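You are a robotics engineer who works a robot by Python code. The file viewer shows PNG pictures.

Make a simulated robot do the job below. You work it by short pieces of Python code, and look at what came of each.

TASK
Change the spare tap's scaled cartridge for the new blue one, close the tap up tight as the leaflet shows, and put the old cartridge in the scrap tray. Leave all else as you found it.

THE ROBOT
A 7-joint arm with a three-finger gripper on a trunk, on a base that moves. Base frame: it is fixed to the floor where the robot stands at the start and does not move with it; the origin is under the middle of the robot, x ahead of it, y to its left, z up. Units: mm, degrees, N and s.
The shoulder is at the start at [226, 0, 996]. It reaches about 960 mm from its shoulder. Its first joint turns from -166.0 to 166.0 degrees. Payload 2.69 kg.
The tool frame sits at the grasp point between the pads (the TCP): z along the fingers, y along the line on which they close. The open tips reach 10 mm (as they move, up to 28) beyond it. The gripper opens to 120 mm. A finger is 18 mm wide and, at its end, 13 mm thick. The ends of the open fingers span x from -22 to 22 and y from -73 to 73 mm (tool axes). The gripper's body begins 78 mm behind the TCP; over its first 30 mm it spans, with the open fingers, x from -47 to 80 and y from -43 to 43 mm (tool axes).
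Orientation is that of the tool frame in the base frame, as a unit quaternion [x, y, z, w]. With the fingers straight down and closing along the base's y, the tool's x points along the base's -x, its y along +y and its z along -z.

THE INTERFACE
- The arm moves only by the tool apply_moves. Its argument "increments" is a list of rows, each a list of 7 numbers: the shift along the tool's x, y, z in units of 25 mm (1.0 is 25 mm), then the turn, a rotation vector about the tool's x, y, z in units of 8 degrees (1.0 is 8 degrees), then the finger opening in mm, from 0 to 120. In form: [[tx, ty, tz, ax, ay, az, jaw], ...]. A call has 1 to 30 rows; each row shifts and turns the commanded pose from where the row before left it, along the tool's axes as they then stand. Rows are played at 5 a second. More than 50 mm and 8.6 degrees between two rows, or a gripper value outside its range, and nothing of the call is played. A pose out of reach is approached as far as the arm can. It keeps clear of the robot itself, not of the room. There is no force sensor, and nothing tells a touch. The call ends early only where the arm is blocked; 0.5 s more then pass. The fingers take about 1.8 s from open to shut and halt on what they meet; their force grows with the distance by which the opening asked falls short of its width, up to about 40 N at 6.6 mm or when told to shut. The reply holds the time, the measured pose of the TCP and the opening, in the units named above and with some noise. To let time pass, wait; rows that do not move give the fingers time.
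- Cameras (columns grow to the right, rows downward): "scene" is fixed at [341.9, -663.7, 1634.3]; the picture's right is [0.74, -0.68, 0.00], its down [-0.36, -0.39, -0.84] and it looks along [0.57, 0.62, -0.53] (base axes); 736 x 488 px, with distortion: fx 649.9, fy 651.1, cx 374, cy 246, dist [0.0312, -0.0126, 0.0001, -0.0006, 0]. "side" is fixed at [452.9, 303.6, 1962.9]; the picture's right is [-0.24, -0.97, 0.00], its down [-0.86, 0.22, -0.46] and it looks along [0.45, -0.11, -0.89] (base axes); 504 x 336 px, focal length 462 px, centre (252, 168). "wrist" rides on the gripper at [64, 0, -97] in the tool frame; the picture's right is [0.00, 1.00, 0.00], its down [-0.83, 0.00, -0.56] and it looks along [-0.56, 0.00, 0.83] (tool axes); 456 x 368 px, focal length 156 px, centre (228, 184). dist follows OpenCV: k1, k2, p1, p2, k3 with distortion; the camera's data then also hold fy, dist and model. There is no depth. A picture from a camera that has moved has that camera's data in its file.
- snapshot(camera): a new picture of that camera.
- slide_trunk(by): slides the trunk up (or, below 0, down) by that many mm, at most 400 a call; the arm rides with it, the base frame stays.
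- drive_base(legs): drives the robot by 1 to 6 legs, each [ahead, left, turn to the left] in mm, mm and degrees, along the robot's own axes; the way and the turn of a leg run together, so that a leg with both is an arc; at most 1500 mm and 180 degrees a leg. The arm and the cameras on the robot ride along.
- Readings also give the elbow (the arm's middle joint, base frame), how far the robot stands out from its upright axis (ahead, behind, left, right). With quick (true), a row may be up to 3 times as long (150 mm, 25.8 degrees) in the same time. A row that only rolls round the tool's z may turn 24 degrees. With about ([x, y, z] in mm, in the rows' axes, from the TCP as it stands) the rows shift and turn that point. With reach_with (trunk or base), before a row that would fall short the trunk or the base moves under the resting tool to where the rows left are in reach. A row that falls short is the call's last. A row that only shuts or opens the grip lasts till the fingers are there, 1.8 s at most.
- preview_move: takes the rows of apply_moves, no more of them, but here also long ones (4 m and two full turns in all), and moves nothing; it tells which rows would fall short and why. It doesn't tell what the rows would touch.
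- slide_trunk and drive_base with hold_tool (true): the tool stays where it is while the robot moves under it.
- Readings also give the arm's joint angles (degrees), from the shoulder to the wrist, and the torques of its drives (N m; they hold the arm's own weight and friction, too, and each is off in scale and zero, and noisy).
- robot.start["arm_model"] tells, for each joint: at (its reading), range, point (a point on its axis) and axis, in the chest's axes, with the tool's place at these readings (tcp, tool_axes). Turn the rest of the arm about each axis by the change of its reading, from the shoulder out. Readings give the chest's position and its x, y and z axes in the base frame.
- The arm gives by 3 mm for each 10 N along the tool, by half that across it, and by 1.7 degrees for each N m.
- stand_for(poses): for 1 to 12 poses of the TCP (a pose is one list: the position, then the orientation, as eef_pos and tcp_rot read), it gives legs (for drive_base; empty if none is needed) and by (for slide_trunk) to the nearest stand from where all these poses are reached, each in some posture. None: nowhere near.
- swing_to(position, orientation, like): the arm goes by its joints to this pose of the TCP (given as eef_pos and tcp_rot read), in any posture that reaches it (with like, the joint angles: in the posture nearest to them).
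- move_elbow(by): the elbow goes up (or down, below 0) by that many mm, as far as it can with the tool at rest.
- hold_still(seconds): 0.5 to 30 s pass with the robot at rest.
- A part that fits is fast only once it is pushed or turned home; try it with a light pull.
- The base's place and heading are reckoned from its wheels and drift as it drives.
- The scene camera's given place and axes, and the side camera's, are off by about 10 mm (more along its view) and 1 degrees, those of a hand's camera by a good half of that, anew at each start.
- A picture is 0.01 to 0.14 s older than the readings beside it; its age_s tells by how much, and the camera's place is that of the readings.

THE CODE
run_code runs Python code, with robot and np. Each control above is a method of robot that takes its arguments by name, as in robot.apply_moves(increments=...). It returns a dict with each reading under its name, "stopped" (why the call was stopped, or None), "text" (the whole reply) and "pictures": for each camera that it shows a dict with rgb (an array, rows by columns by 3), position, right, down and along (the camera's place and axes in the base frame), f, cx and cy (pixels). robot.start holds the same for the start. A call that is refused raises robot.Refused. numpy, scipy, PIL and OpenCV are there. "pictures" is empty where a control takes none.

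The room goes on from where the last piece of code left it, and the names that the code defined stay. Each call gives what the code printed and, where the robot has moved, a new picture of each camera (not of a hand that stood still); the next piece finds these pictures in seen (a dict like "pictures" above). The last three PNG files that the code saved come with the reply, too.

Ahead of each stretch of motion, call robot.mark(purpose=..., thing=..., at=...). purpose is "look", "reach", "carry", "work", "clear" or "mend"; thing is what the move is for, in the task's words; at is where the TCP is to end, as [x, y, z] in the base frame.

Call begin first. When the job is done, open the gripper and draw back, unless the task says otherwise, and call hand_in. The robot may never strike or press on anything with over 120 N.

Request:
begin()

```text
The code runs in /workdir/runs/start0.
time_s: 0.0
eef_pos: [349.1, -290.6, 996.7]
tcp_rot: [-0.001, 1.0, -0.001, 0.0]
finger_gap: 119.9
joint angles: [1.9, 102.8, 54.8, 125.0, 57.7, 109.5, 43.3]
joint torques: [-0.3, 11.81, -6.65, -4.43, -0.04, 0.01, -0.06]
elbow: [567.9, -41.1, 1094.8]
trunk travel left (down, up): [-573.0, 40.0]
robot x, y, heading: [-3.4, 1.3, 0.1]
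stands out: [644.0, 306.0, 306.0, 372.0]
chest position: [126.7, 0.8, 996.1]
chest axes: [[1.0, 0.0, 0.0], [0.0, 1.0, 0.0], [0.0, 0.0, 1.0]]
at 0 s; pictures: scene, wrist, side
```

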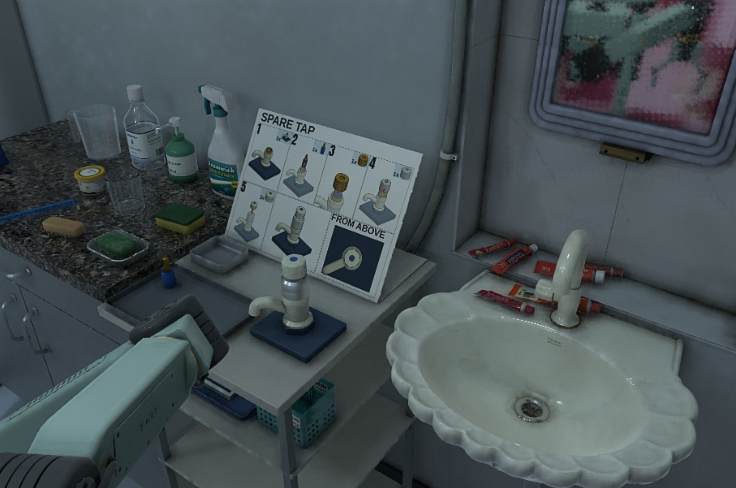

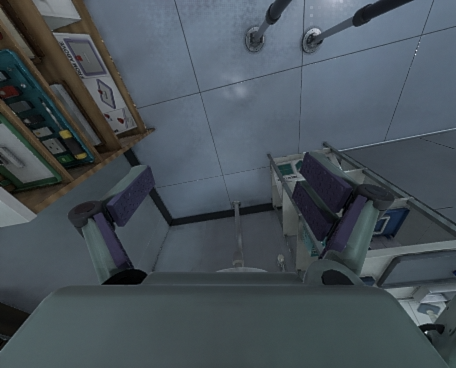

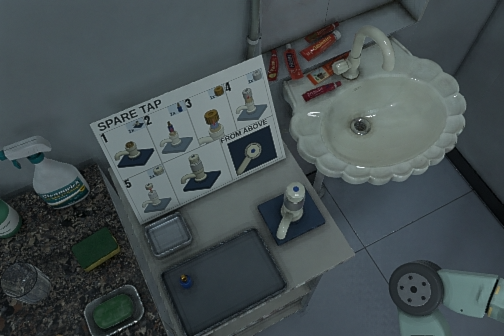

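```python
from PIL import Image
import cv2, json
print(robot.start.keys())
for k,v in robot.start.items():
    if k not in('pictures',): print(k, v)
P=robot.start['pictures']
for k,v in P.items():
    print(k,{a:(b if a!='rgb' else b.shape) for a,b in v.items()})
def crop(im,box,s,name,gain=1.0):
    a=np.clip(im.astype(float)*gain,0,255).astype(np.uint8)
    x0,y0,x1,y1=box
    c=Image.fromarray(a[y0:y1,x0:x1]).resize((int((x1-x0)*s),int((y1-y0)*s)),Image.BICUBIC)
    c.save(name)
crop(P['scene']['rgb'],(215,95,435,310),5,'a.png',1.7)
crop(P['side']['rgb'],(80,45,300,230),5,'b.png',1.7)
crop(P['scene']['rgb'],(90,220,370,400),4,'c.png',1.8)
```

```text
dict_keys(['stopped', 'text', 'time_s', 'eef_pos', 'tcp_rot', 'finger_gap', 'joint angles', 'joint torques', 'elbow', 'trunk travel left (down, up)', 'robot x, y, heading', 'stands out', 'chest position', 'chest axes', 'pictures', 'arm_model'])
stopped None
text time_s: 0.0
eef_pos: [349.1, -290.6, 996.7]
tcp_rot: [-0.001, 1.0, -0.001, 0.0]
finger_gap: 119.9
joint angles: [1.9, 102.8, 54.8, 125.0, 57.7, 109.5, 43.3]
joint torques: [-0.3, 11.81, -6.65, -4.43, -0.04, 0.01, -0.06]
elbow: [567.9, -41.1, 1094.8]
trunk travel left (down, up): [-573.0, 40.0]
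robot x, y, heading: [-3.4, 1.3, 0.1]
stands out: [644.0, 306.0, 306.0, 372.0]
chest position: [126.7, 0.8, 996.1]
chest axes: [[1.0, 0.0, 0.0], [0.0, 1.0, 0.0], [0.0, 0.0, 1.0]]
time_s 0.0
eef_pos [349.1, -290.6, 996.7]
tcp_rot [-0.001, 1.0, -0.001, 0.0]
finger_gap 119.9
joint angles [1.9, 102.8, 54.8, 125.0, 57.7, 109.5, 43.3]
joint torques [-0.3, 11.81, -6.65, -4.43, -0.04, 0.01, -0.06]
elbow [567.9, -41.1, 1094.8]
trunk travel left (down, up) [-573.0, 40.0]
robot x, y, heading [-3.4, 1.3, 0.1]
stands out [644.0, 306.0, 306.0, 372.0]
chest position [126.7, 0.8, 996.1]
chest axes [[1.0, 0.0, 0.0], [0.0, 1.0, 0.0], [0.0, 0.0, 1.0]]
arm_model {'at': [1.87, 102.78, 54.81, 125.01, 57.68, 109.5, 43.29], 'range': [[-164.0, 164.0], [-66.0, 124.0], [-147.0, 147.0], [2.0, 147.0], [-164.0, 164.0], [-115.0, 115.0], [-172.0, 172.0]], 'point': [[100.0, 0.0, 100.0], [100.0, 0.0, 0.0], [205.3, -3.4, 23.9], [445.5, -40.1, 99.5], [391.5, -132.1, 155.7], [223.8, -290.5, 237.3], [223.8, -290.5, 167.3]], 'axis': [[0.0, 0.0, -1.0], [-0.0326, -0.9995, 0.0], [0.9747, -0.0318, 0.2213], [0.1619, -0.5819, -0.797], [-0.6854, -0.6474, 0.3334], [0.6865, -0.7271, -0.0006], [0.0, 0.0008, -1.0]], 'slides': [False, False, False, False, False, False, False], 'tcp': [223.8, -290.4, 1.9], 'tool_axes': [[-1.0, -0.0012, 0.0], [-0.0012, 1.0, 0.0008], [0.0, 0.0008, -1.0]]}
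scene {'position': array([ 341.9, -663.7, 1634.3]), 'right': array([ 0.7378, -0.675 ,  0.    ]), 'down': array([-0.361 , -0.3946, -0.8449]), 'along': array([ 0.5703,  0.6234, -0.5349]), 'f': 649.9, 'cx': 374.0, 'cy': 246.0, 'fy': 651.1, 'dist': array([ 0.0312, -0.0126,  0.0001, -0.0006,  0.    ]), 'model': 'radial', 'age_s': 0.043, 'rgb': (488, 736, 3)}
wrist {'position': array([ 284.5, -291.1, 1095.3]), 'right': array([-4.8e-03,  1.0e+00,  5.0e-04]), 'down': array([0.8314, 0.0037, 0.5557]), 'along': array([ 0.5557,  0.003 , -0.8314]), 'f': 155.6, 'cx': 228.0, 'cy': 184.0, 'age_s': 0.018, 'rgb': (368, 456, 3)}
side {'position': array([ 452.9,  303.6, 1962.9]), 'right': array([-0.2435, -0.9699,  0.    ]), 'down': array([-0.8604,  0.216 , -0.4616]), 'along': array([ 0.4477, -0.1124, -0.8871]), 'f': 461.6, 'cx': 252.0, 'cy': 168.0, 'age_s': 0.041, 'rgb': (336, 504, 3)}
at 0 s; pictures: a.png, b.png, c.png
```

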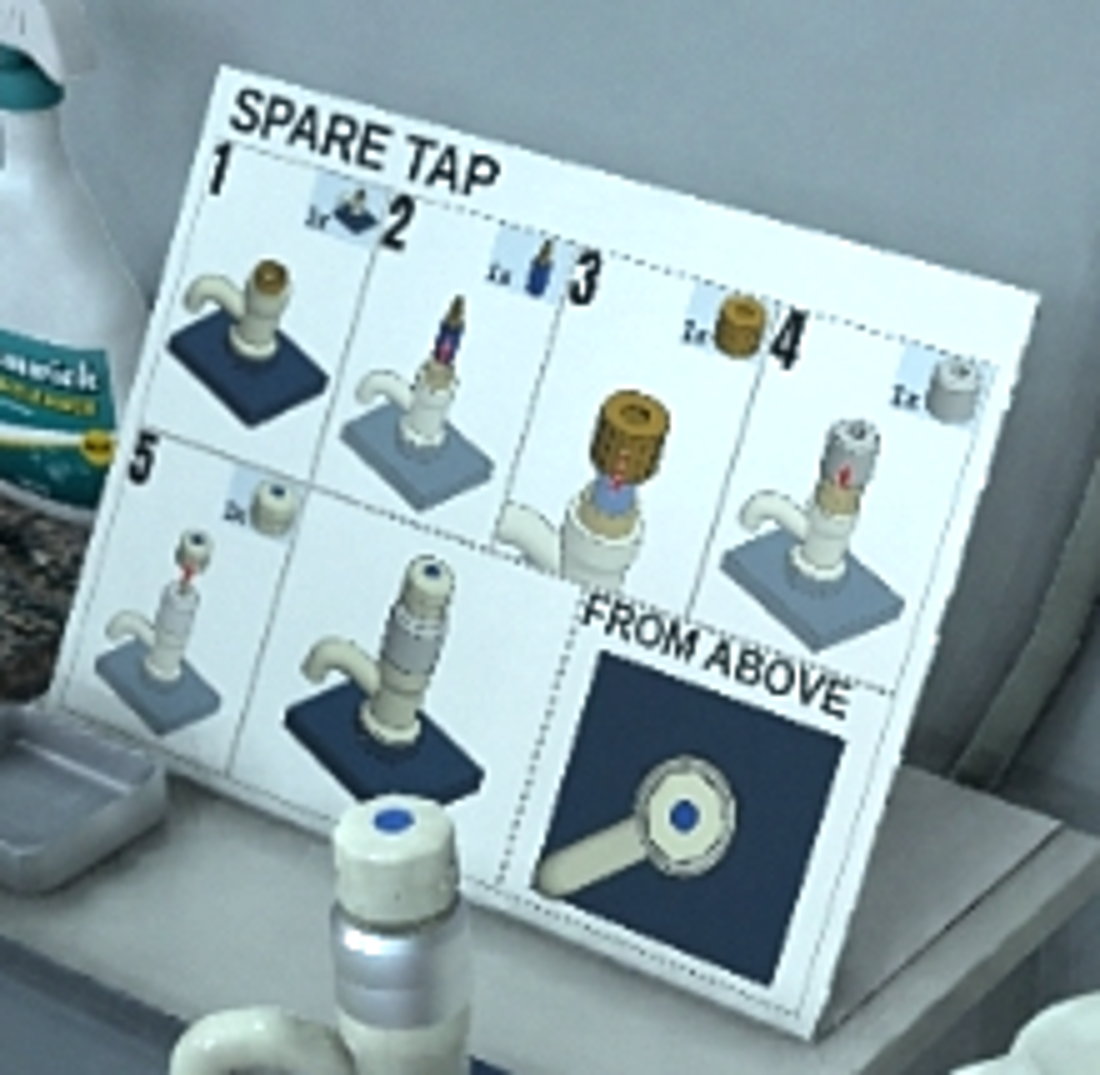

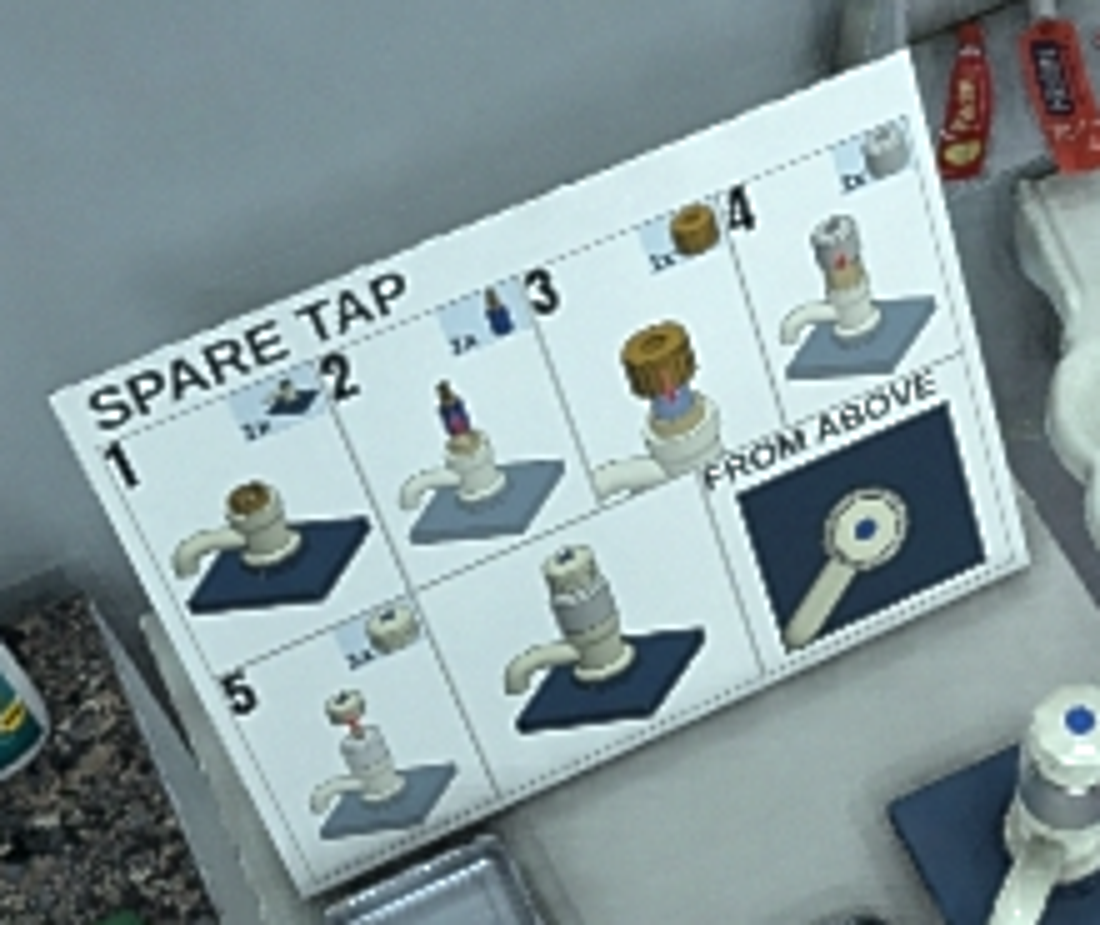

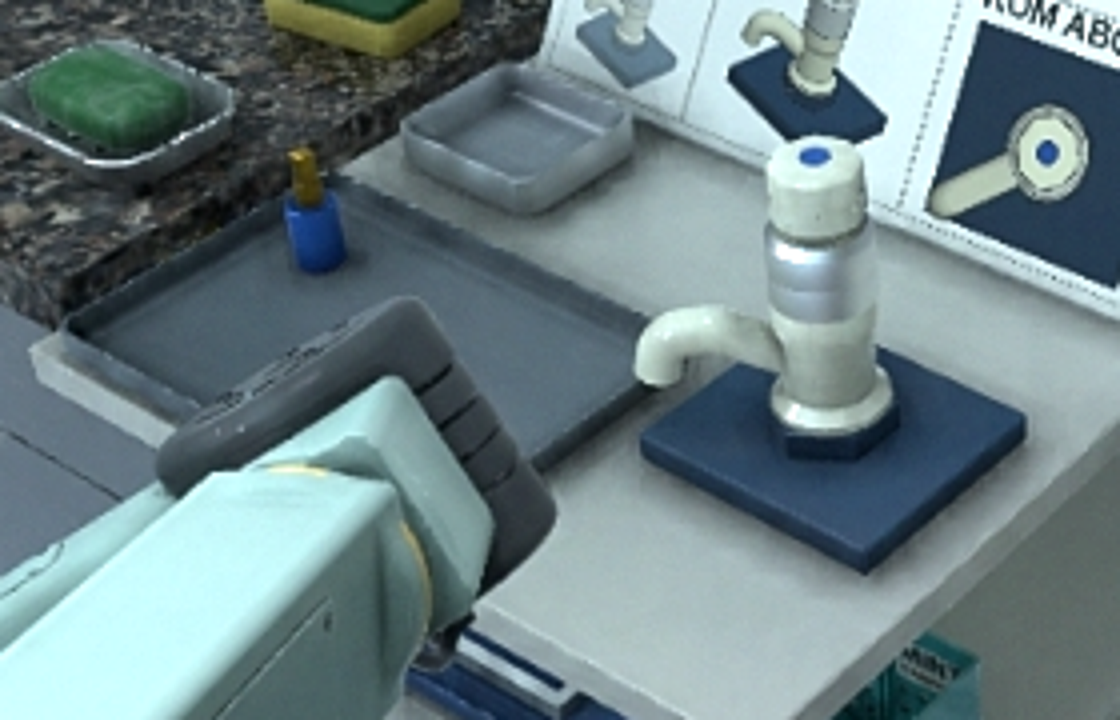

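```python
def avg(cam,n=12):
    ims=[];p=None
    for i in range(n):
        r=robot.snapshot(camera=cam); p=r['pictures'][cam]; ims.append(p['rgb'].astype(float))
    q=dict(p); q['rgb']=np.mean(ims,0); return q
S0=avg('scene',16); D0=avg('side',16)
def crop(im,box,s,name,gain=1.0,gamma=1.0,grid=0):
    x0,y0,x1,y1=box
    a=im[y0:y1,x0:x1].astype(np.float32)
    a=cv2.resize(a,None,fx=s,fy=s,interpolation=cv2.INTER_CUBIC)
    a=np.clip(255*(np.clip(a*gain,0,255)/255)**gamma,0,255).astype(np.uint8).copy()
    if grid:
        for x in range((x0//grid+1)*grid,x1,grid):
            X=int((x-x0+0.5)*s); cv2.line(a,(X,0),(X,8),(255,255,0),1); cv2.putText(a,str(x),(X-12,20),0,0.4,(255,255,0),1)
        for y in range((y0//grid+1)*grid,y1,grid):
            Y=int((y-y0+0.5)*s); cv2.line(a,(0,Y),(8,Y),(255,255,0),1); cv2.putText(a,str(y),(10,Y+4),0,0.4,(255,255,0),1)
    if name: Image.fromarray(a).save(name)
    return a
crop(S0['rgb'],(240,245,355,370),9,'a.png',1.7,grid=10)
crop(D0['rgb'],(245,170,340,255),11,'b.png',1.7,grid=10)
crop(S0['rgb'],(240,125,420,225),7,'c.png',1.5,grid=10)
print(robot.snapshot(camera='scene')['time_s'])
```

```text
Traceback (most recent call last):
  File "code2", line 23, in <module>
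    print(robot.snapshot(camera='scene')['time_s'])
          ~~~~~~~~~~~~~~~~~~~~~~~~~~~~~~^^^^^^^^^^
KeyError: 'time_s'
at 0 s; pictures: a.png, b.png, c.png
```

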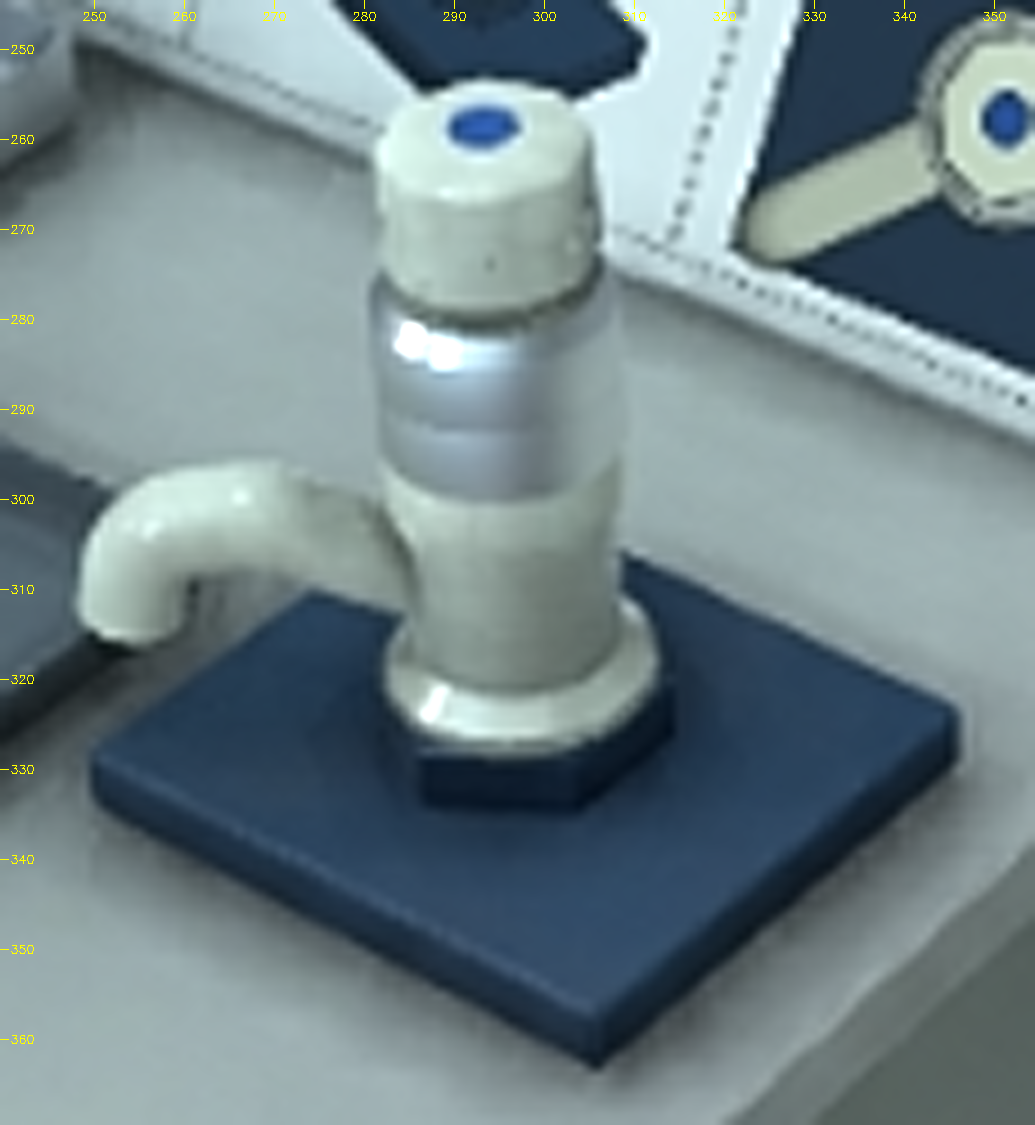

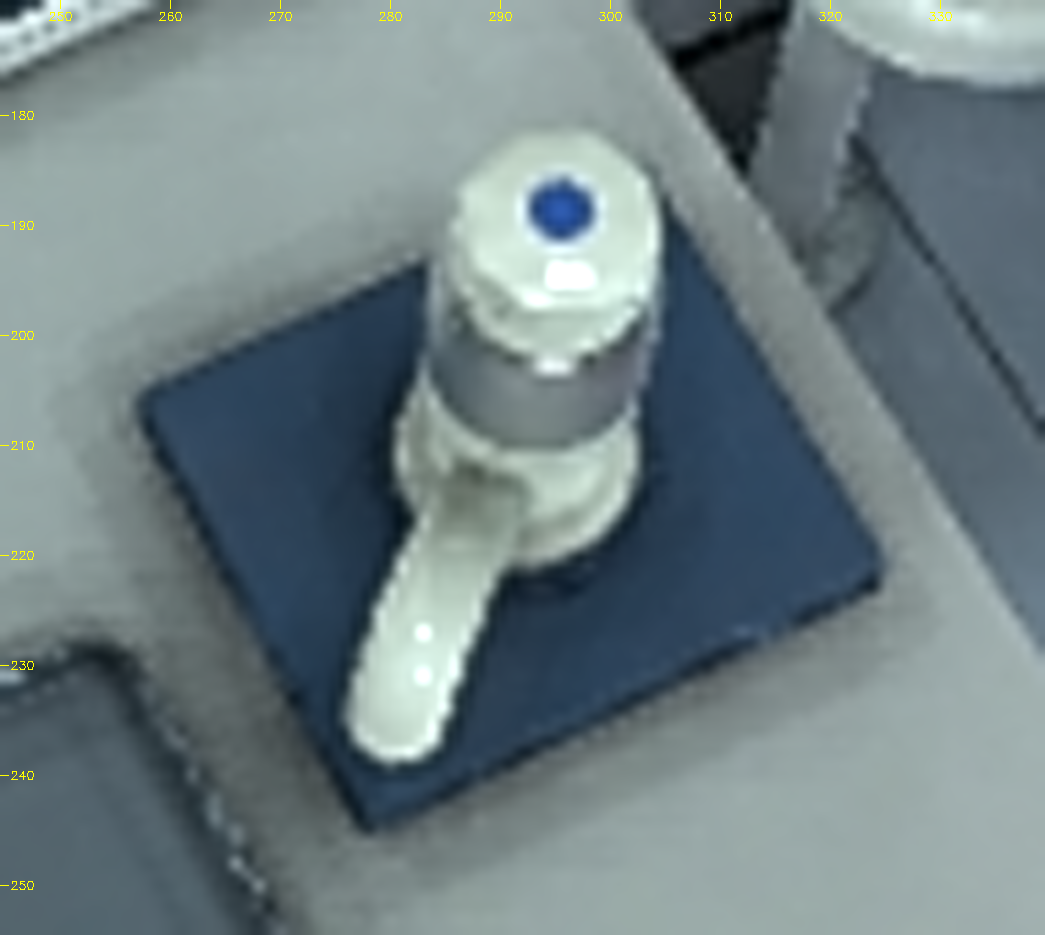

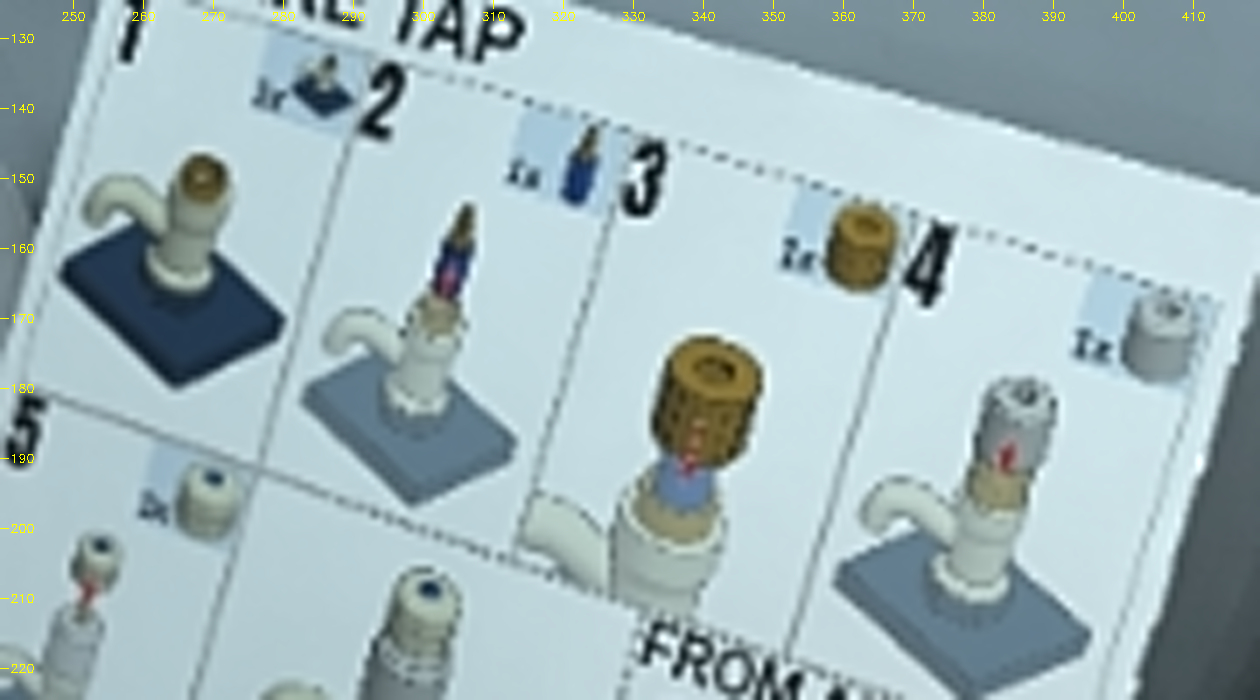

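```python
def ray(p,u,v):
    fx=p['f']; fy=p.get('fy',fx)
    if 'dist' in p and p['dist'] is not None:
        K=np.array([[fx,0,p['cx']],[0,fy,p['cy']],[0,0,1.]])
        xy=cv2.undistortPoints(np.array([[[u,v]]],float),K,np.array(p['dist'],float))[0,0]
    else: xy=((u-p['cx'])/fx,(v-p['cy'])/fy)
    d=np.array(p['right'])*xy[0]+np.array(p['down'])*xy[1]+np.array(p['along'])
    return np.array(p['position'],float),d/np.linalg.norm(d)
def proj(p,X):
    X=np.atleast_2d(X).astype(float)-p['position']
    x=X@p['right']/(X@p['along']); y=X@p['down']/(X@p['along'])
    if 'dist' in p and p['dist'] is not None:
        k1,k2,p1,p2,k3=p['dist']; r2=x*x+y*y; k=1+k1*r2+k2*r2*r2+k3*r2**3
        x,y=x*k+2*p1*x*y+p2*(r2+2*x*x), y*k+p1*(r2+2*y*y)+2*p2*x*y
    return np.stack([p['cx']+p['f']*x,p['cy']+p.get('fy',p['f'])*y],1)
def tri(*obs):
    A=np.zeros((3,3));b=np.zeros(3);rs=[]
    for p,u,v in obs:
        o,d=ray(p,u,v); M=np.eye(3)-np.outer(d,d);A+=M;b+=M@o;rs.append((o,M))
    X=np.linalg.solve(A,b); return X,[round(float(np.linalg.norm(M@(X-o))),1) for o,M in rs]
def onz(p,u,v,z):
    o,d=ray(p,u,v); return o+d*(z-o[2])/d[2]
np.set_printoptions(precision=1,suppress=True)
print('dot',tri((S0,293.2,258.6),(D0,295.5,188.4)))
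print('plate1',tri((S0,249.7,329),(D0,278,244.3)))
print('plate2',tri((S0,306,357.5),(D0,324.5,220.5)))
print('plate3',tri((S0,274.5,310),(D0,257,205.8)))
crop(S0['rgb'],(95,228,262,345),7,'a.png',2,grid=10)
crop(D0['rgb'],(135,200,300,336),7,'b.png',2,grid=10)
crop(S0['rgb'],(150,245,190,295),18,'c.png',2.2,grid=5)
```

```text
dot (array([ 854.5,  102.6, 1029.7]), [3.8, 3.8])
plate1 (array([784.4, 155.3, 884.3]), [4.8, 4.8])
plate2 (array([813.9,  26.9, 884.9]), [3.5, 3.5])
plate3 (array([877.2, 183.7, 876.2]), [15.0, 15.0])
at 0 s; pictures: a.png, b.png, c.png
```

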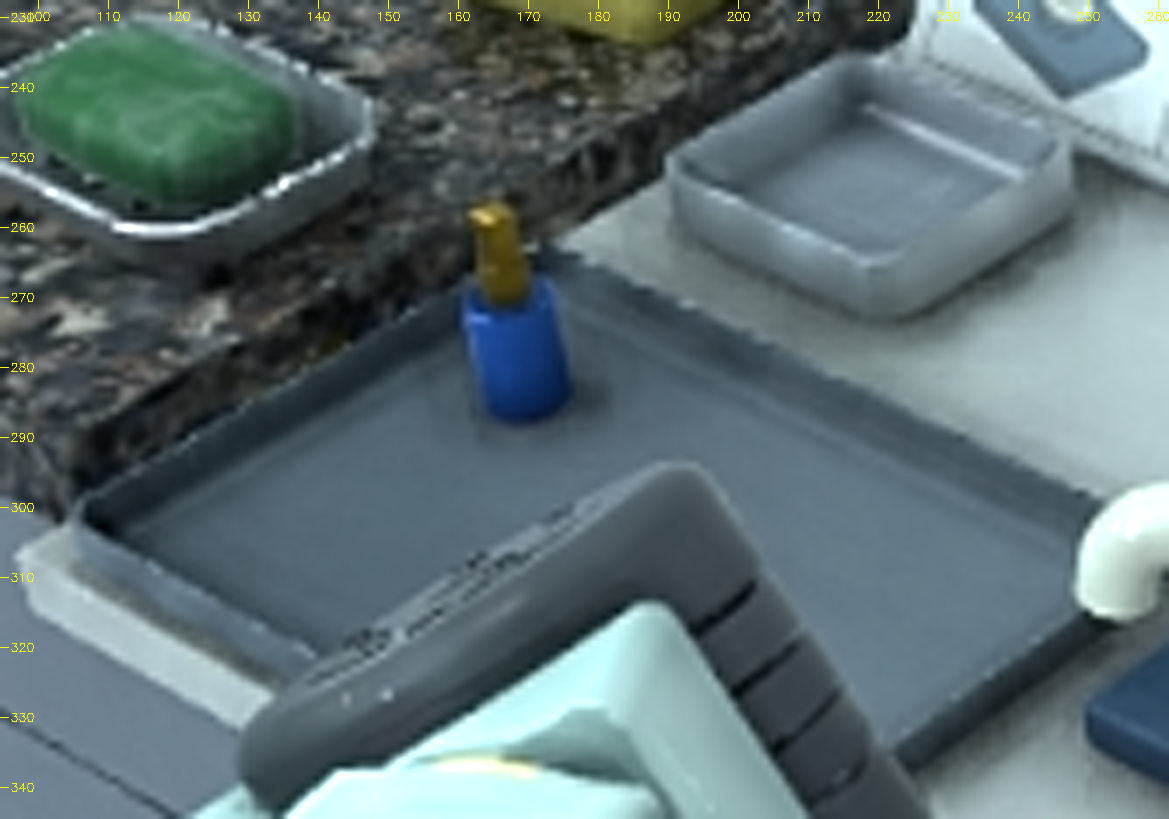

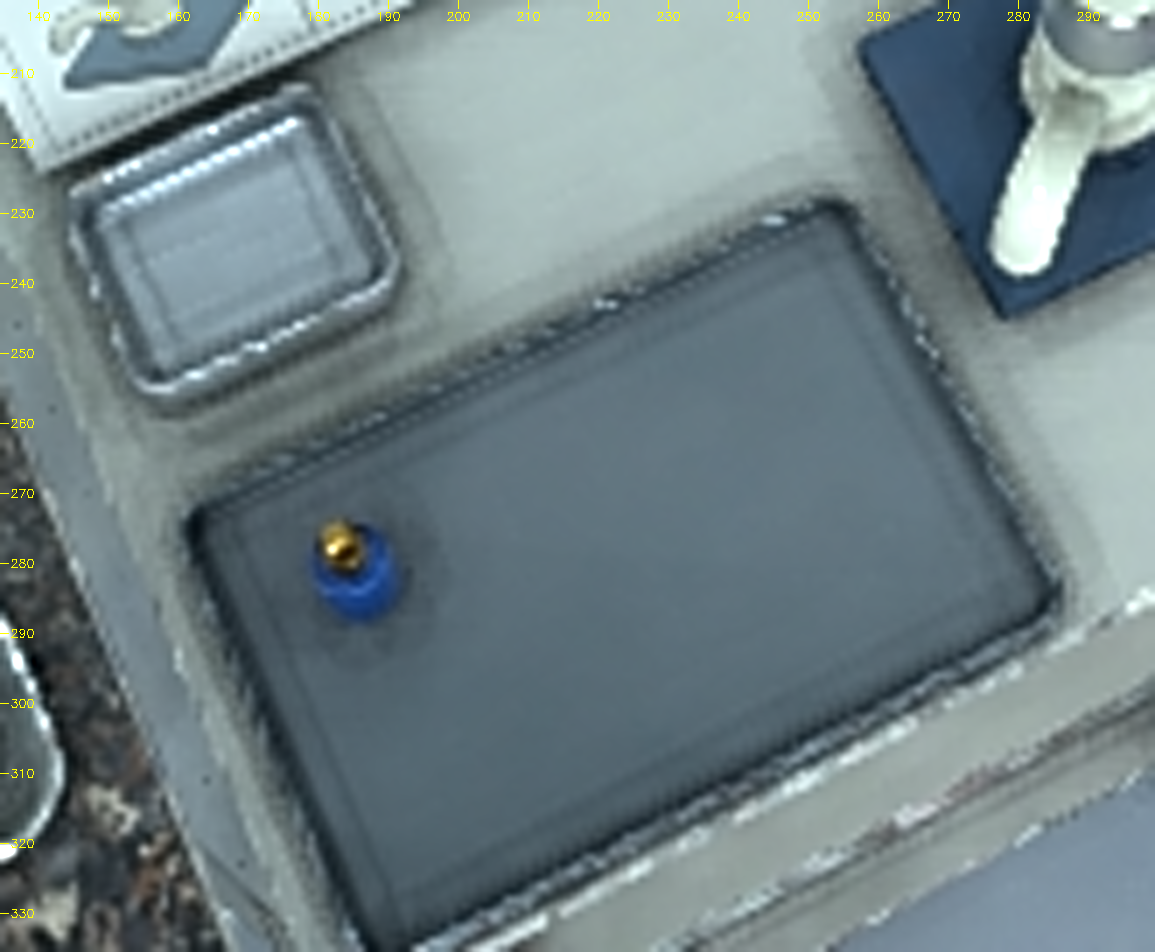

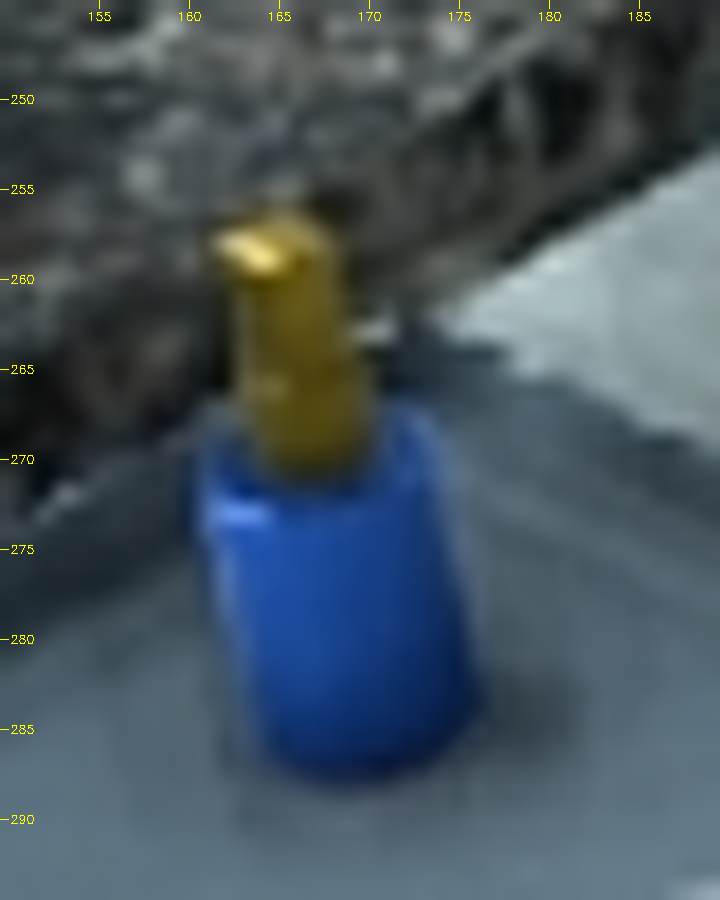

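```python
print('stemtop',tri((S0,164.8,258),(D0,182.7,276.3)))
print('cartbase',tri((S0,169.8,284),(D0,186.2,283.5)))
for nm,a,b in [('scrapA',(190,252),(156.5,256)),('scrapB',(220,266),(192,239)),('scrapC',(247.5,247),(178,211.5)),('scrapD',(217,235),(144.5,227)),
  ('trayA',(106,301),(188,336)),('trayD',(172,262.5),(161,273)),
  ('leafTL',(259.5,108.5),(90,124)),('leafTR',(423,154),(261.5,54.5)),('leafBR',(377.5,302.5),(286,158)),('leafBL',(224.5,236),(141,224)),
  ('spouttip',(254.5,313),(280,234)),('tablecorner',(277,411),(356,254))]:
    print(nm,tri((S0,*a),(D0,*b)))
# tap heights from scene: intersect with vertical line at axis
def hz(p,u,v,xy,r=0):
    o,d=ray(p,u,v); h=np.array(xy)-o[:2]; L=np.linalg.norm(h)
    t=(L-r)/np.linalg.norm(d[:2]); return (o+t*d)[2]
ax=(854.5,102.6)
dist=np.linalg.norm(np.array([854.5,102.6,1000])-S0['position']); print('mm/px',dist/650)
print('handle w',24.5*dist/650*0.99,'sleeve w',28.3*dist/650)
print('handle top rim',hz(S0,293,267,ax,19),'handle bottom',hz(S0,294,279,ax,20),'sleeve top',hz(S0,294,281.5,ax,23),'sleeve bottom',hz(S0,295,300.3,ax,24),'flange',hz(S0,297,328,ax,27),'plate',hz(S0,296,334.5,ax,27))
print(hz(S0,293.2,258.6,ax))
```

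```text
stemtop (array([749.5, 388.9, 937.8]), [5.7, 5.7])
cartbase (array([748.5, 389.1, 876.3]), [6.0, 6.0])
scrapA (array([826.3, 444.8, 891.1]), [6.1, 6.1])
scrapB (array([845.5, 355. , 892.5]), [4.7, 4.7])
scrapC (array([924.1, 375.3, 894.3]), [5.1, 5.1])
scrapD (array([903.3, 462.2, 894. ]), [4.5, 4.5])
trayA (array([629.6, 405.5, 887. ]), [5.1, 5.1])
trayD (array([783.7, 441.6, 886.3]), [5.1, 5.1])
leafTL (array([1070.8,  508.9, 1124.9]), [5.5, 5.5])
leafTR (array([1163.7,  101.8, 1126.6]), [2.9, 2.9])
leafBR (array([1014.9,   67.7,  873.6]), [4.8, 4.8])
leafBL (array([922.8, 471.5, 877.6]), [7.1, 7.1])
spouttip (array([795.8, 149. , 919. ]), [3.4, 3.4])
tablecorner (array([717.3, -24.4, 867.6]), [2.7, 2.7])
mm/px 1.7216415312515485
handle w 41.75841534050631 sleeve w 48.72245533441883
handle top rim 1027.877549965675 handle bottom 1004.2780349413802 sleeve top 1001.2974965076809 sleeve bottom 962.8744013335917 flange 904.782327910662 plate 890.4490351659654
1031.9896063002213
at 0 s; pictures: none, as the robot has not moved
```

```python
from scipy.spatial.transform import Rotation as Rot
from scipy.optimize import least_squares
AM=robot.start['arm_model']
def fk(q,full=False):
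    T=np.eye(4);pts=[]
    for i in range(7):
        a=np.array(AM['axis'][i]);a=a/np.linalg.norm(a);p=np.array(AM['point'][i])
        pts.append(T[:3,:3]@p+T[:3,3])
        R=Rot.from_rotvec(a*np.radians(q[i]-AM['at'][i])).as_matrix()
        M=np.eye(4);M[:3,:3]=R;M[:3,3]=p-R@p;T=T@M
    pos=T[:3,:3]@np.array(AM['tcp'])+T[:3,3]; R=T[:3,:3]@np.array(AM['tool_axes']).T
    return (pos,R,pts) if full else (pos,R)
def Rdown(yaw):
    # yaw 0: tool x along -x (camera on the robot's side); positive = counter-clockwise from above
    return Rot.from_euler('z',yaw,degrees=True).as_matrix()@np.diag([-1.,1,-1])
def quat(R): return Rot.from_matrix(R).as_quat()
lo=np.array(AM['range'])[:,0];hi=np.array(AM['range'])[:,1]
def ik(pos,R,q0,chest,hd=0,w=0.02):
    Rb=Rot.from_euler('z',hd,degrees=True).as_matrix()
    p=Rb.T@(np.array(pos)-chest);Rr=Rb.T@R
    def f(q):
        a,b=fk(q); return np.r_[a-p,Rot.from_matrix(b.T@Rr).as_rotvec()*300,w*(q-q0)]
    s=least_squares(f,np.clip(q0,lo+1,hi-1),bounds=(lo,hi)); return s.x,np.linalg.norm(s.fun[:6])
q0=np.array(robot.start['joint angles'])
tg=[('taphi',(855,103,1110)),('tap',(855,103,1000)),('trayhi',(740,230,1100)),('tray',(740,230,910)),('new',(749,389,930)),('scrap',(875,410,940))]
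for bx,by,hd in [(100,100,0),(130,150,0),(150,200,0),(150,250,0),(180,200,0),(130,200,15),(130,150,15)]:
    ch=np.array([bx+130*np.cos(np.radians(hd)),by+130*np.sin(np.radians(hd)),1030.])
    print(bx,by,hd); q=q0.copy()
    for nm,p in tg:
        q,e=ik(p,Rdown(0),q,ch,hd); print('   ',nm,q.round(0),round(e,1),'elbow z',round(fk(q,True)[2][3][2]+1030))
print(robot.stand_for(poses=[list(p)+list(quat(Rdown(0))) for n,p in tg]))
crop(S0['rgb'],(0,250,300,488),4,'a.png',2,grid=20)
W0=avg('wrist',8)
crop(W0['rgb'],(0,0,456,368),2.6,'b.png',1.6,grid=20) if False else crop(W0['rgb'],(0,0,456,368),3,'b.png',1.6,grid=20)
```

```text
100 100 0
    taphi [-42. 113.  69.  76.  71. 115. 138.] 0.0 elbow z 1183
    tap [-46. 104.  74.  89.  76. 106. 134.] 0.0 elbow z 1126
    trayhi [-71. 110.  60.  98.  64. 115. 142.] 0.0 elbow z 1169
    tray [-75.  95.  75. 115.  79. 101. 138.] 0.0 elbow z 1069
    new [-83.  95.  75.  98.  82. 104. 164.] 0.0 elbow z 1073
    scrap [-64.  96.  76.  69.  90. 105. 172.] 13.1 elbow z 1077
130 150 0
    taphi [-40. 113.  66.  82.  69. 115. 128.] 0.0 elbow z 1182
    tap [-44. 104.  72.  95.  74. 106. 124.] 0.0 elbow z 1125
    trayhi [-69. 109.  56. 105.  60. 115. 131.] 0.0 elbow z 1167
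    tray [-73.  94.  73. 123.  77. 101. 128.] 0.0 elbow z 1067
    new [-85.  93.  72. 109.  81. 106. 155.] 0.0 elbow z 1063
    scrap [-67.  97.  76.  81.  85. 105. 165.] 0.0 elbow z 1081
150 200 0
    taphi [-35. 112.  65.  85.  68. 115. 120.] 0.0 elbow z 1181
    tap [-39. 103.  71.  98.  74. 106. 117.] 0.0 elbow z 1124
    trayhi [-64. 109.  54. 110.  57. 115. 121.] 0.0 elbow z 1166
    tray [-69.  94.  72. 128.  76. 102. 119.] 0.0 elbow z 1064
    new [-84.  92.  70. 117.  79. 107. 145.] 0.0 elbow z 1052
    scrap [-68.  95.  74.  91.  84. 106. 156.] 0.0 elbow z 1072
150 250 0
    taphi [-28. 113.  66.  82.  69. 115. 116.] 0.0 elbow z 1182
    tap [-32. 104.  72.  95.  74. 106. 113.] 0.0 elbow z 1125
    trayhi [-56. 109.  53. 110.  57. 115. 113.] 0.0 elbow z 1166
    tray [-61.  94.  72. 128.  76. 102. 111.] 0.0 elbow z 1064
    new [-79.  91.  68. 121.  78. 108. 137.] 0.0 elbow z 1046
    scrap [-65.  94.  73.  95.  84. 107. 149.] 0.0 elbow z 1067
180 200 0
    taphi [-38. 112.  62.  91.  65. 115. 116.] 0.0 elbow z 1180
    tap [-41. 103.  69. 104.  72. 106. 113.] 0.0 elbow z 1123
    trayhi [-67. 108.  50. 114.  54. 115. 118.] 0.0 elbow z 1164
    tray [-71.  93.  70. 133.  74. 102. 116.] 0.0 elbow z 1061
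    new [-88.  90.  68. 122.  78. 109. 144.] 0.0 elbow z 1044
    scrap [-72.  94.  72.  97.  84. 107. 154.] 0.0 elbow z 1066
130 200 15
    taphi [ -9. 113.  69.  75.  71. 115. 120.] 0.0 elbow z 1183
    tap [-14. 104.  74.  88.  76. 106. 116.] 0.0 elbow z 1126
    trayhi [-38. 109.  56. 105.  60. 115. 115.] 0.0 elbow z 1167
    tray [-42.  94.  73. 123.  77. 101. 112.] 0.0 elbow z 1067
    new [-60.  92.  70. 117.  79. 107. 137.] 0.0 elbow z 1053
    scrap [-45.  95.  74.  89.  85. 106. 150.] 0.0 elbow z 1073
130 150 15
    taphi [-16. 113.  68.  78.  70. 115. 124.] 0.0 elbow z 1182
    tap [-20. 104.  73.  91.  75. 106. 120.] 0.0 elbow z 1126
    trayhi [-45. 109.  56. 105.  60. 115. 122.] 0.0 elbow z 1167
    tray [-50.  94.  73. 123.  77. 101. 120.] 0.0 elbow z 1067
    new [-65.  93.  71. 113.  80. 106. 145.] 0.0 elbow z 1058
    scrap [-48.  96.  75.  85.  85. 105. 157.] 0.0 elbow z 1077
{'stopped': None, 'text': 'legs: [[225.0, 75.0, 0.0]]\nby: 0.0', 'legs': [[225.0, 75.0, 0.0]], 'by': 0.0, 'pictures': {}}
at 0 s; pictures: scene, wrist, side, a.png, b.png
```

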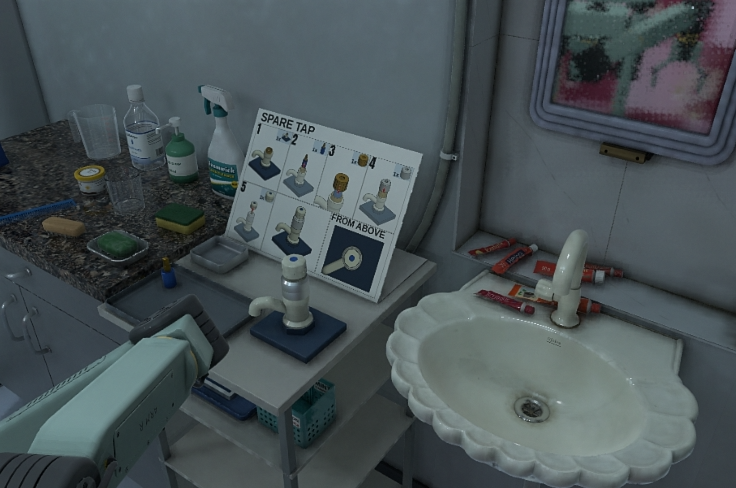

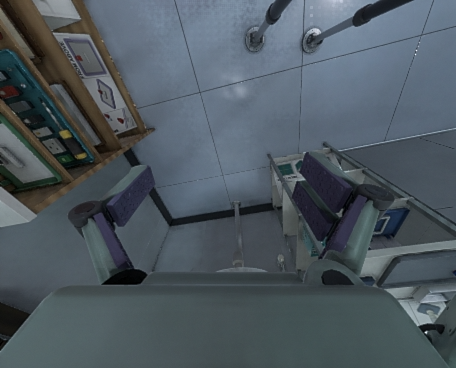

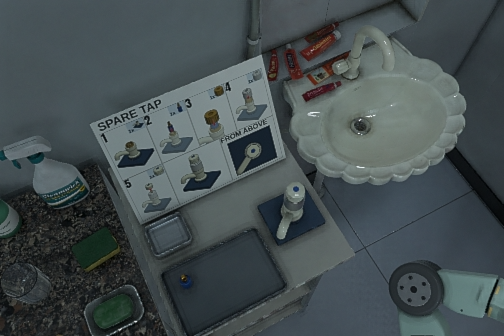

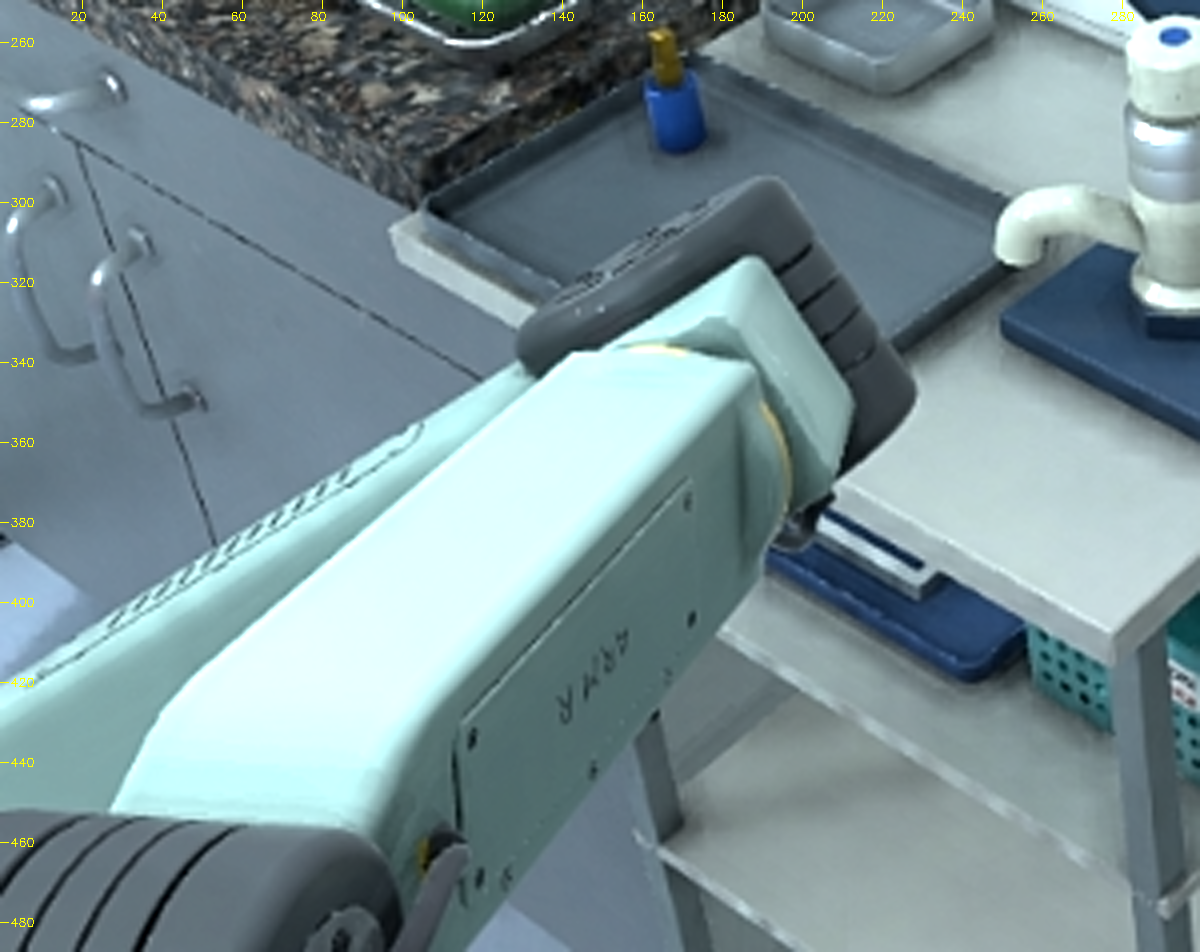

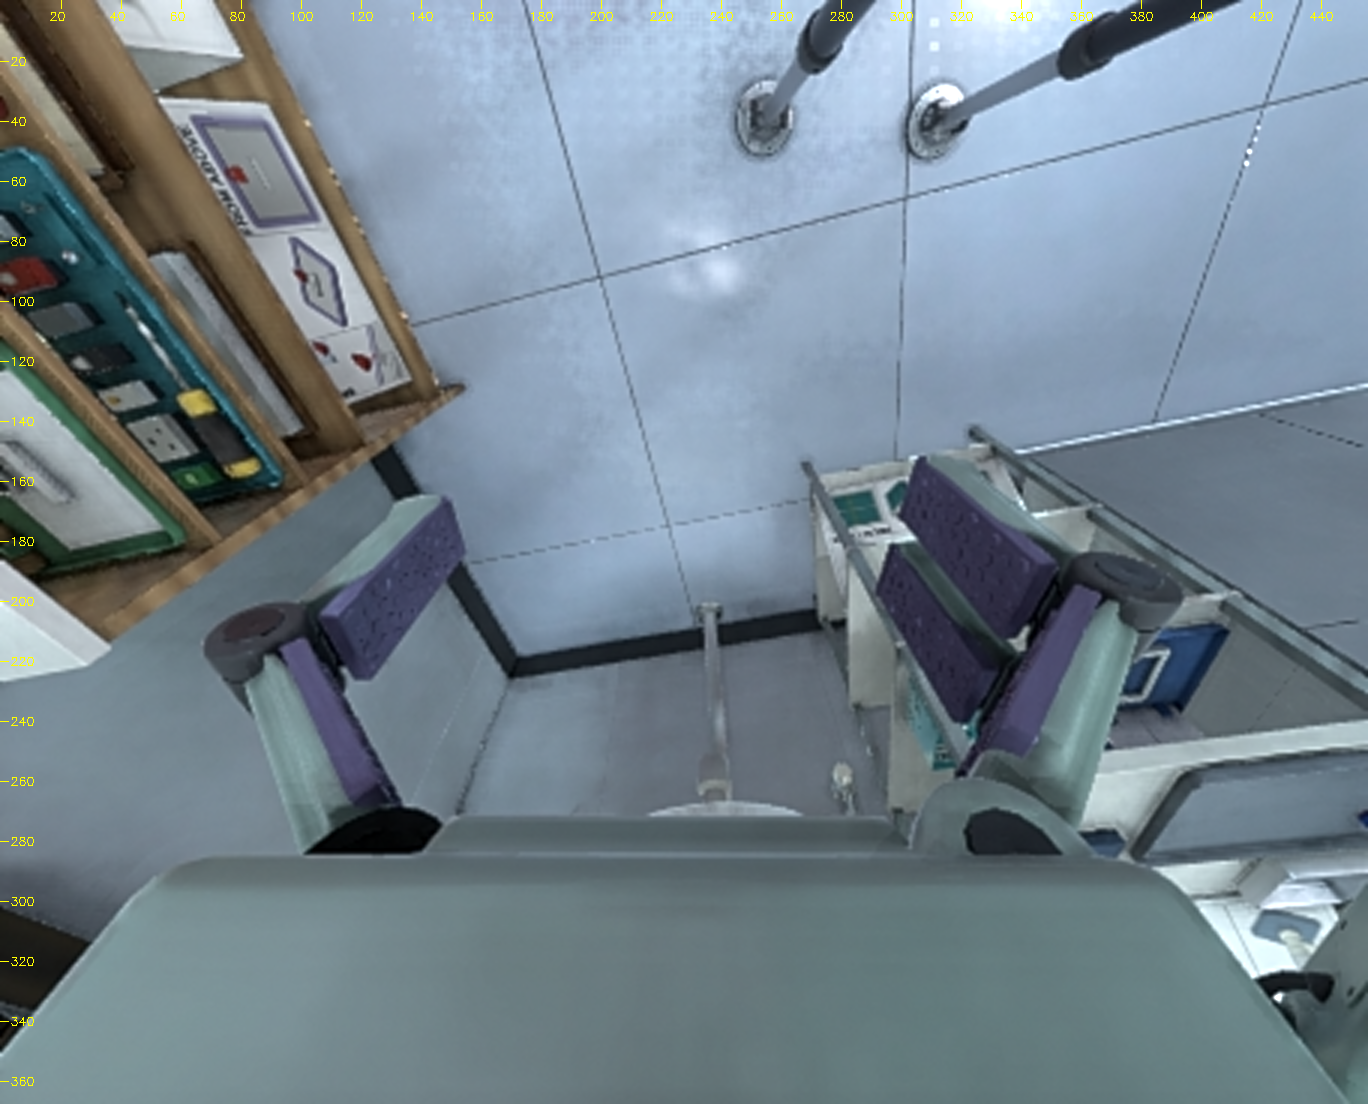

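```python
LOG=[]
def state(r):
    global ST
    ST=r; LOG.append({k:r[k] for k in ('time_s','eef_pos','tcp_rot','finger_gap','joint angles','joint torques') if k in r}); return r
def yawof(R): 
    return float(np.degrees(np.arctan2(-R[1,0],-R[0,0])))
def show(r=None):
    r=r or ST; R=Rot.from_quat(r['tcp_rot']).as_matrix()
    print('t',r['time_s'],'pos',r['eef_pos'],'yaw %.1f'%yawof(R),'tilt',np.degrees(R[:2,2]).round(2).tolist(),'gap',r['finger_gap'],'stopped',r['stopped'],'\n   q',r['joint angles'],'tq',r['joint torques'])
robot.mark(purpose='reach',thing='tap handle',at=[855,103,1033])
state(robot.slide_trunk(by=35)); show()
state(robot.drive_base(legs=[[150,170,0]])); print(ST['text'])
```

```text
t 1.1 pos [349.6, -290.6, 1032.0] yaw 0.1 tilt [0.0, -0.11] gap 119.9 stopped None 
   q [1.9, 103.0, 54.7, 124.8, 57.5, 109.5, 43.3] tq [-0.07, 12.31, -6.87, -4.76, -0.13, 0.11, -0.03]
time_s: 3.1
eef_pos: [497.3, -125.7, 1033.4]
tcp_rot: [0.002, 1.0, 0.0, 0.0]
finger_gap: 119.9
joint angles: [1.9, 103.0, 54.7, 124.8, 57.5, 109.5, 43.3]
joint torques: [-0.25, 12.16, -6.39, -4.87, -0.04, 0.14, -0.1]
elbow: [718.1, 124.1, 1129.6]
trunk travel left (down, up): [-607.0, 7.0]
robot x, y, heading: [150.1, 166.0, -0.5]
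stands out: [644.0, 306.0, 306.0, 373.0]
chest position: [275.3, 165.6, 1030.2]
chest axes: [[1.0, -0.0059, 0.0003], [0.0059, 1.0, 0.0004], [-0.0003, -0.0004, 1.0]]
at 3 s; pictures: scene, wrist, side
```

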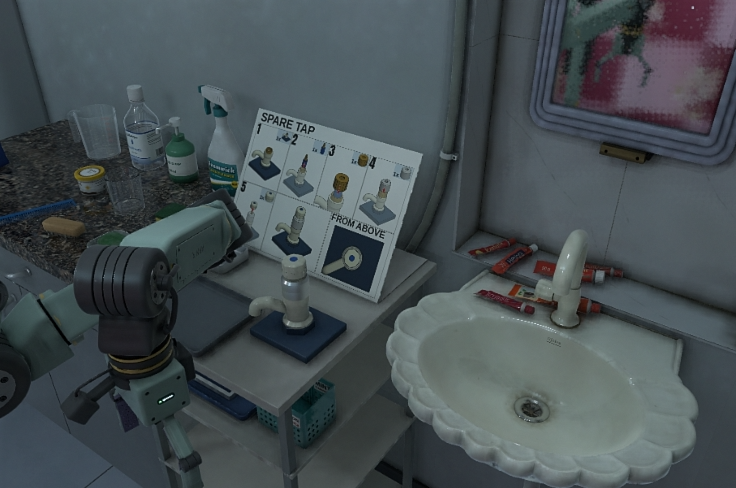

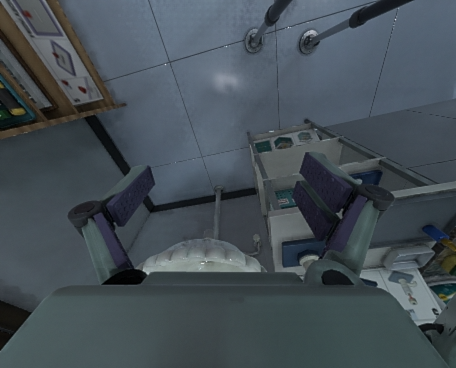

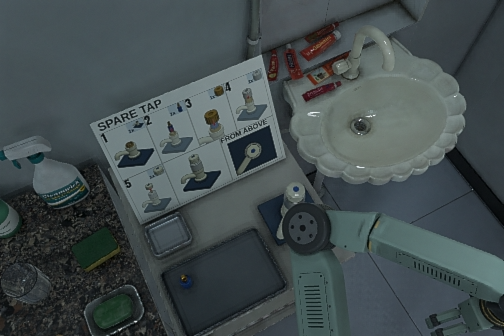

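```python
S1=avg('scene',6); D1=avg('side',6); W1=avg('wrist',6); ST1=dict(ST)
crop(S1['rgb'],(40,300,240,488),5,'a.png',2,grid=20)
CMD={'p':np.array(ST['eef_pos'],float),'R':Rot.from_quat(ST['tcp_rot']).as_matrix(),'j':120.}
def rows_for(poses,start=None):
    p,R=(CMD['p'],CMD['R']) if start is None else start
    rows=[]
    for (p2,R2,j) in poses:
        d=R.T@(np.array(p2)-p)/25; a=np.degrees(Rot.from_matrix(R.T@R2).as_rotvec())/8
        rows.append([float(x) for x in d]+[float(x) for x in a]+[float(j)]); p,R=np.array(p2,float),R2
    return rows
def prof(n,ramp=2):
    w=np.array([min(1,(i+1)/(ramp+1),(n-i)/(ramp+1)) for i in range(n)],float); return np.cumsum(w)/w.sum()
def path(pts,yaw0,yaw1,j0,j1,vmax=40,wmax=7.5,blend=20,ramp=2,yr=(0,1),jr=(0,1),n=None):
    # polyline with rounded corners, eased at both ends; yaw and jaw change on the way
    pts=[np.array(p,float) for p in pts]; L=[pts[0]]
    for i in range(1,len(pts)-1):
        a,b,c=pts[i-1:i+2]; r1=min(blend,np.linalg.norm(a-b)*(0.5 if i>1 else 0.9)); r2=min(blend,np.linalg.norm(c-b)*(0.5 if i<len(pts)-2 else 0.9))
        s=b+(a-b)/np.linalg.norm(a-b)*r1; e=b+(c-b)/np.linalg.norm(c-b)*r2
        for t in np.linspace(0,1,12): L.append((1-t)**2*s+2*t*(1-t)*b+t*t*e)
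    L.append(pts[-1]); L=np.array(L); s=np.r_[0,np.cumsum(np.linalg.norm(np.diff(L,axis=0),axis=1))]
    def mk(n):
        out=[]
        for u in prof(n,ramp):
            p=np.array([np.interp(u*s[-1],s,L[:,k]) for k in range(3)])
            uy=np.clip((u-yr[0])/(yr[1]-yr[0]),0,1); uj=np.clip((u-jr[0])/(jr[1]-jr[0]),0,1)
            out.append((p,yaw0+(yaw1-yaw0)*uy,j0+(j1-j0)*uj))
        return out
    if n is None:
        for n in range(1,90):
            o=mk(n); ps=np.array([pts[0]]+[x[0] for x in o]); ys=np.array([yaw0]+[x[1] for x in o])
            if np.linalg.norm(np.diff(ps,axis=0),axis=1).max()<=vmax and np.abs(np.diff(ys)).max()<=wmax: break
    return [(p,Rdown(y),j) for p,y,j in mk(n)]
def play(poses,**kw):
    for i in range(0,len(poses),30):
        ch=poses[i:i+30]; r=state(robot.apply_moves(increments=rows_for(ch),**kw))
        CMD['p'],CMD['R'],CMD['j']=np.array(ch[-1][0],float),ch[-1][1],ch[-1][2]
        if r['stopped']: print('STOPPED',r['text']); break
    show(); print('   cmd',CMD['p'].round(2).tolist(),'err',(np.array(r['eef_pos'])-CMD['p']).round(2).tolist()); return r
YW=103.
pl=path([CMD['p'],(720,20,1105),(855,103,1100)],yawof(CMD['R']),YW,120,70,blend=100)
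print(len(pl)); print(robot.preview_move(increments=rows_for(pl)))
```

```text
16
{'stopped': None, 'text': 'every row is in reach', 'every row is in reach': '', 'pictures': {}}
at 3 s; pictures: scene, wrist, side, a.png
```

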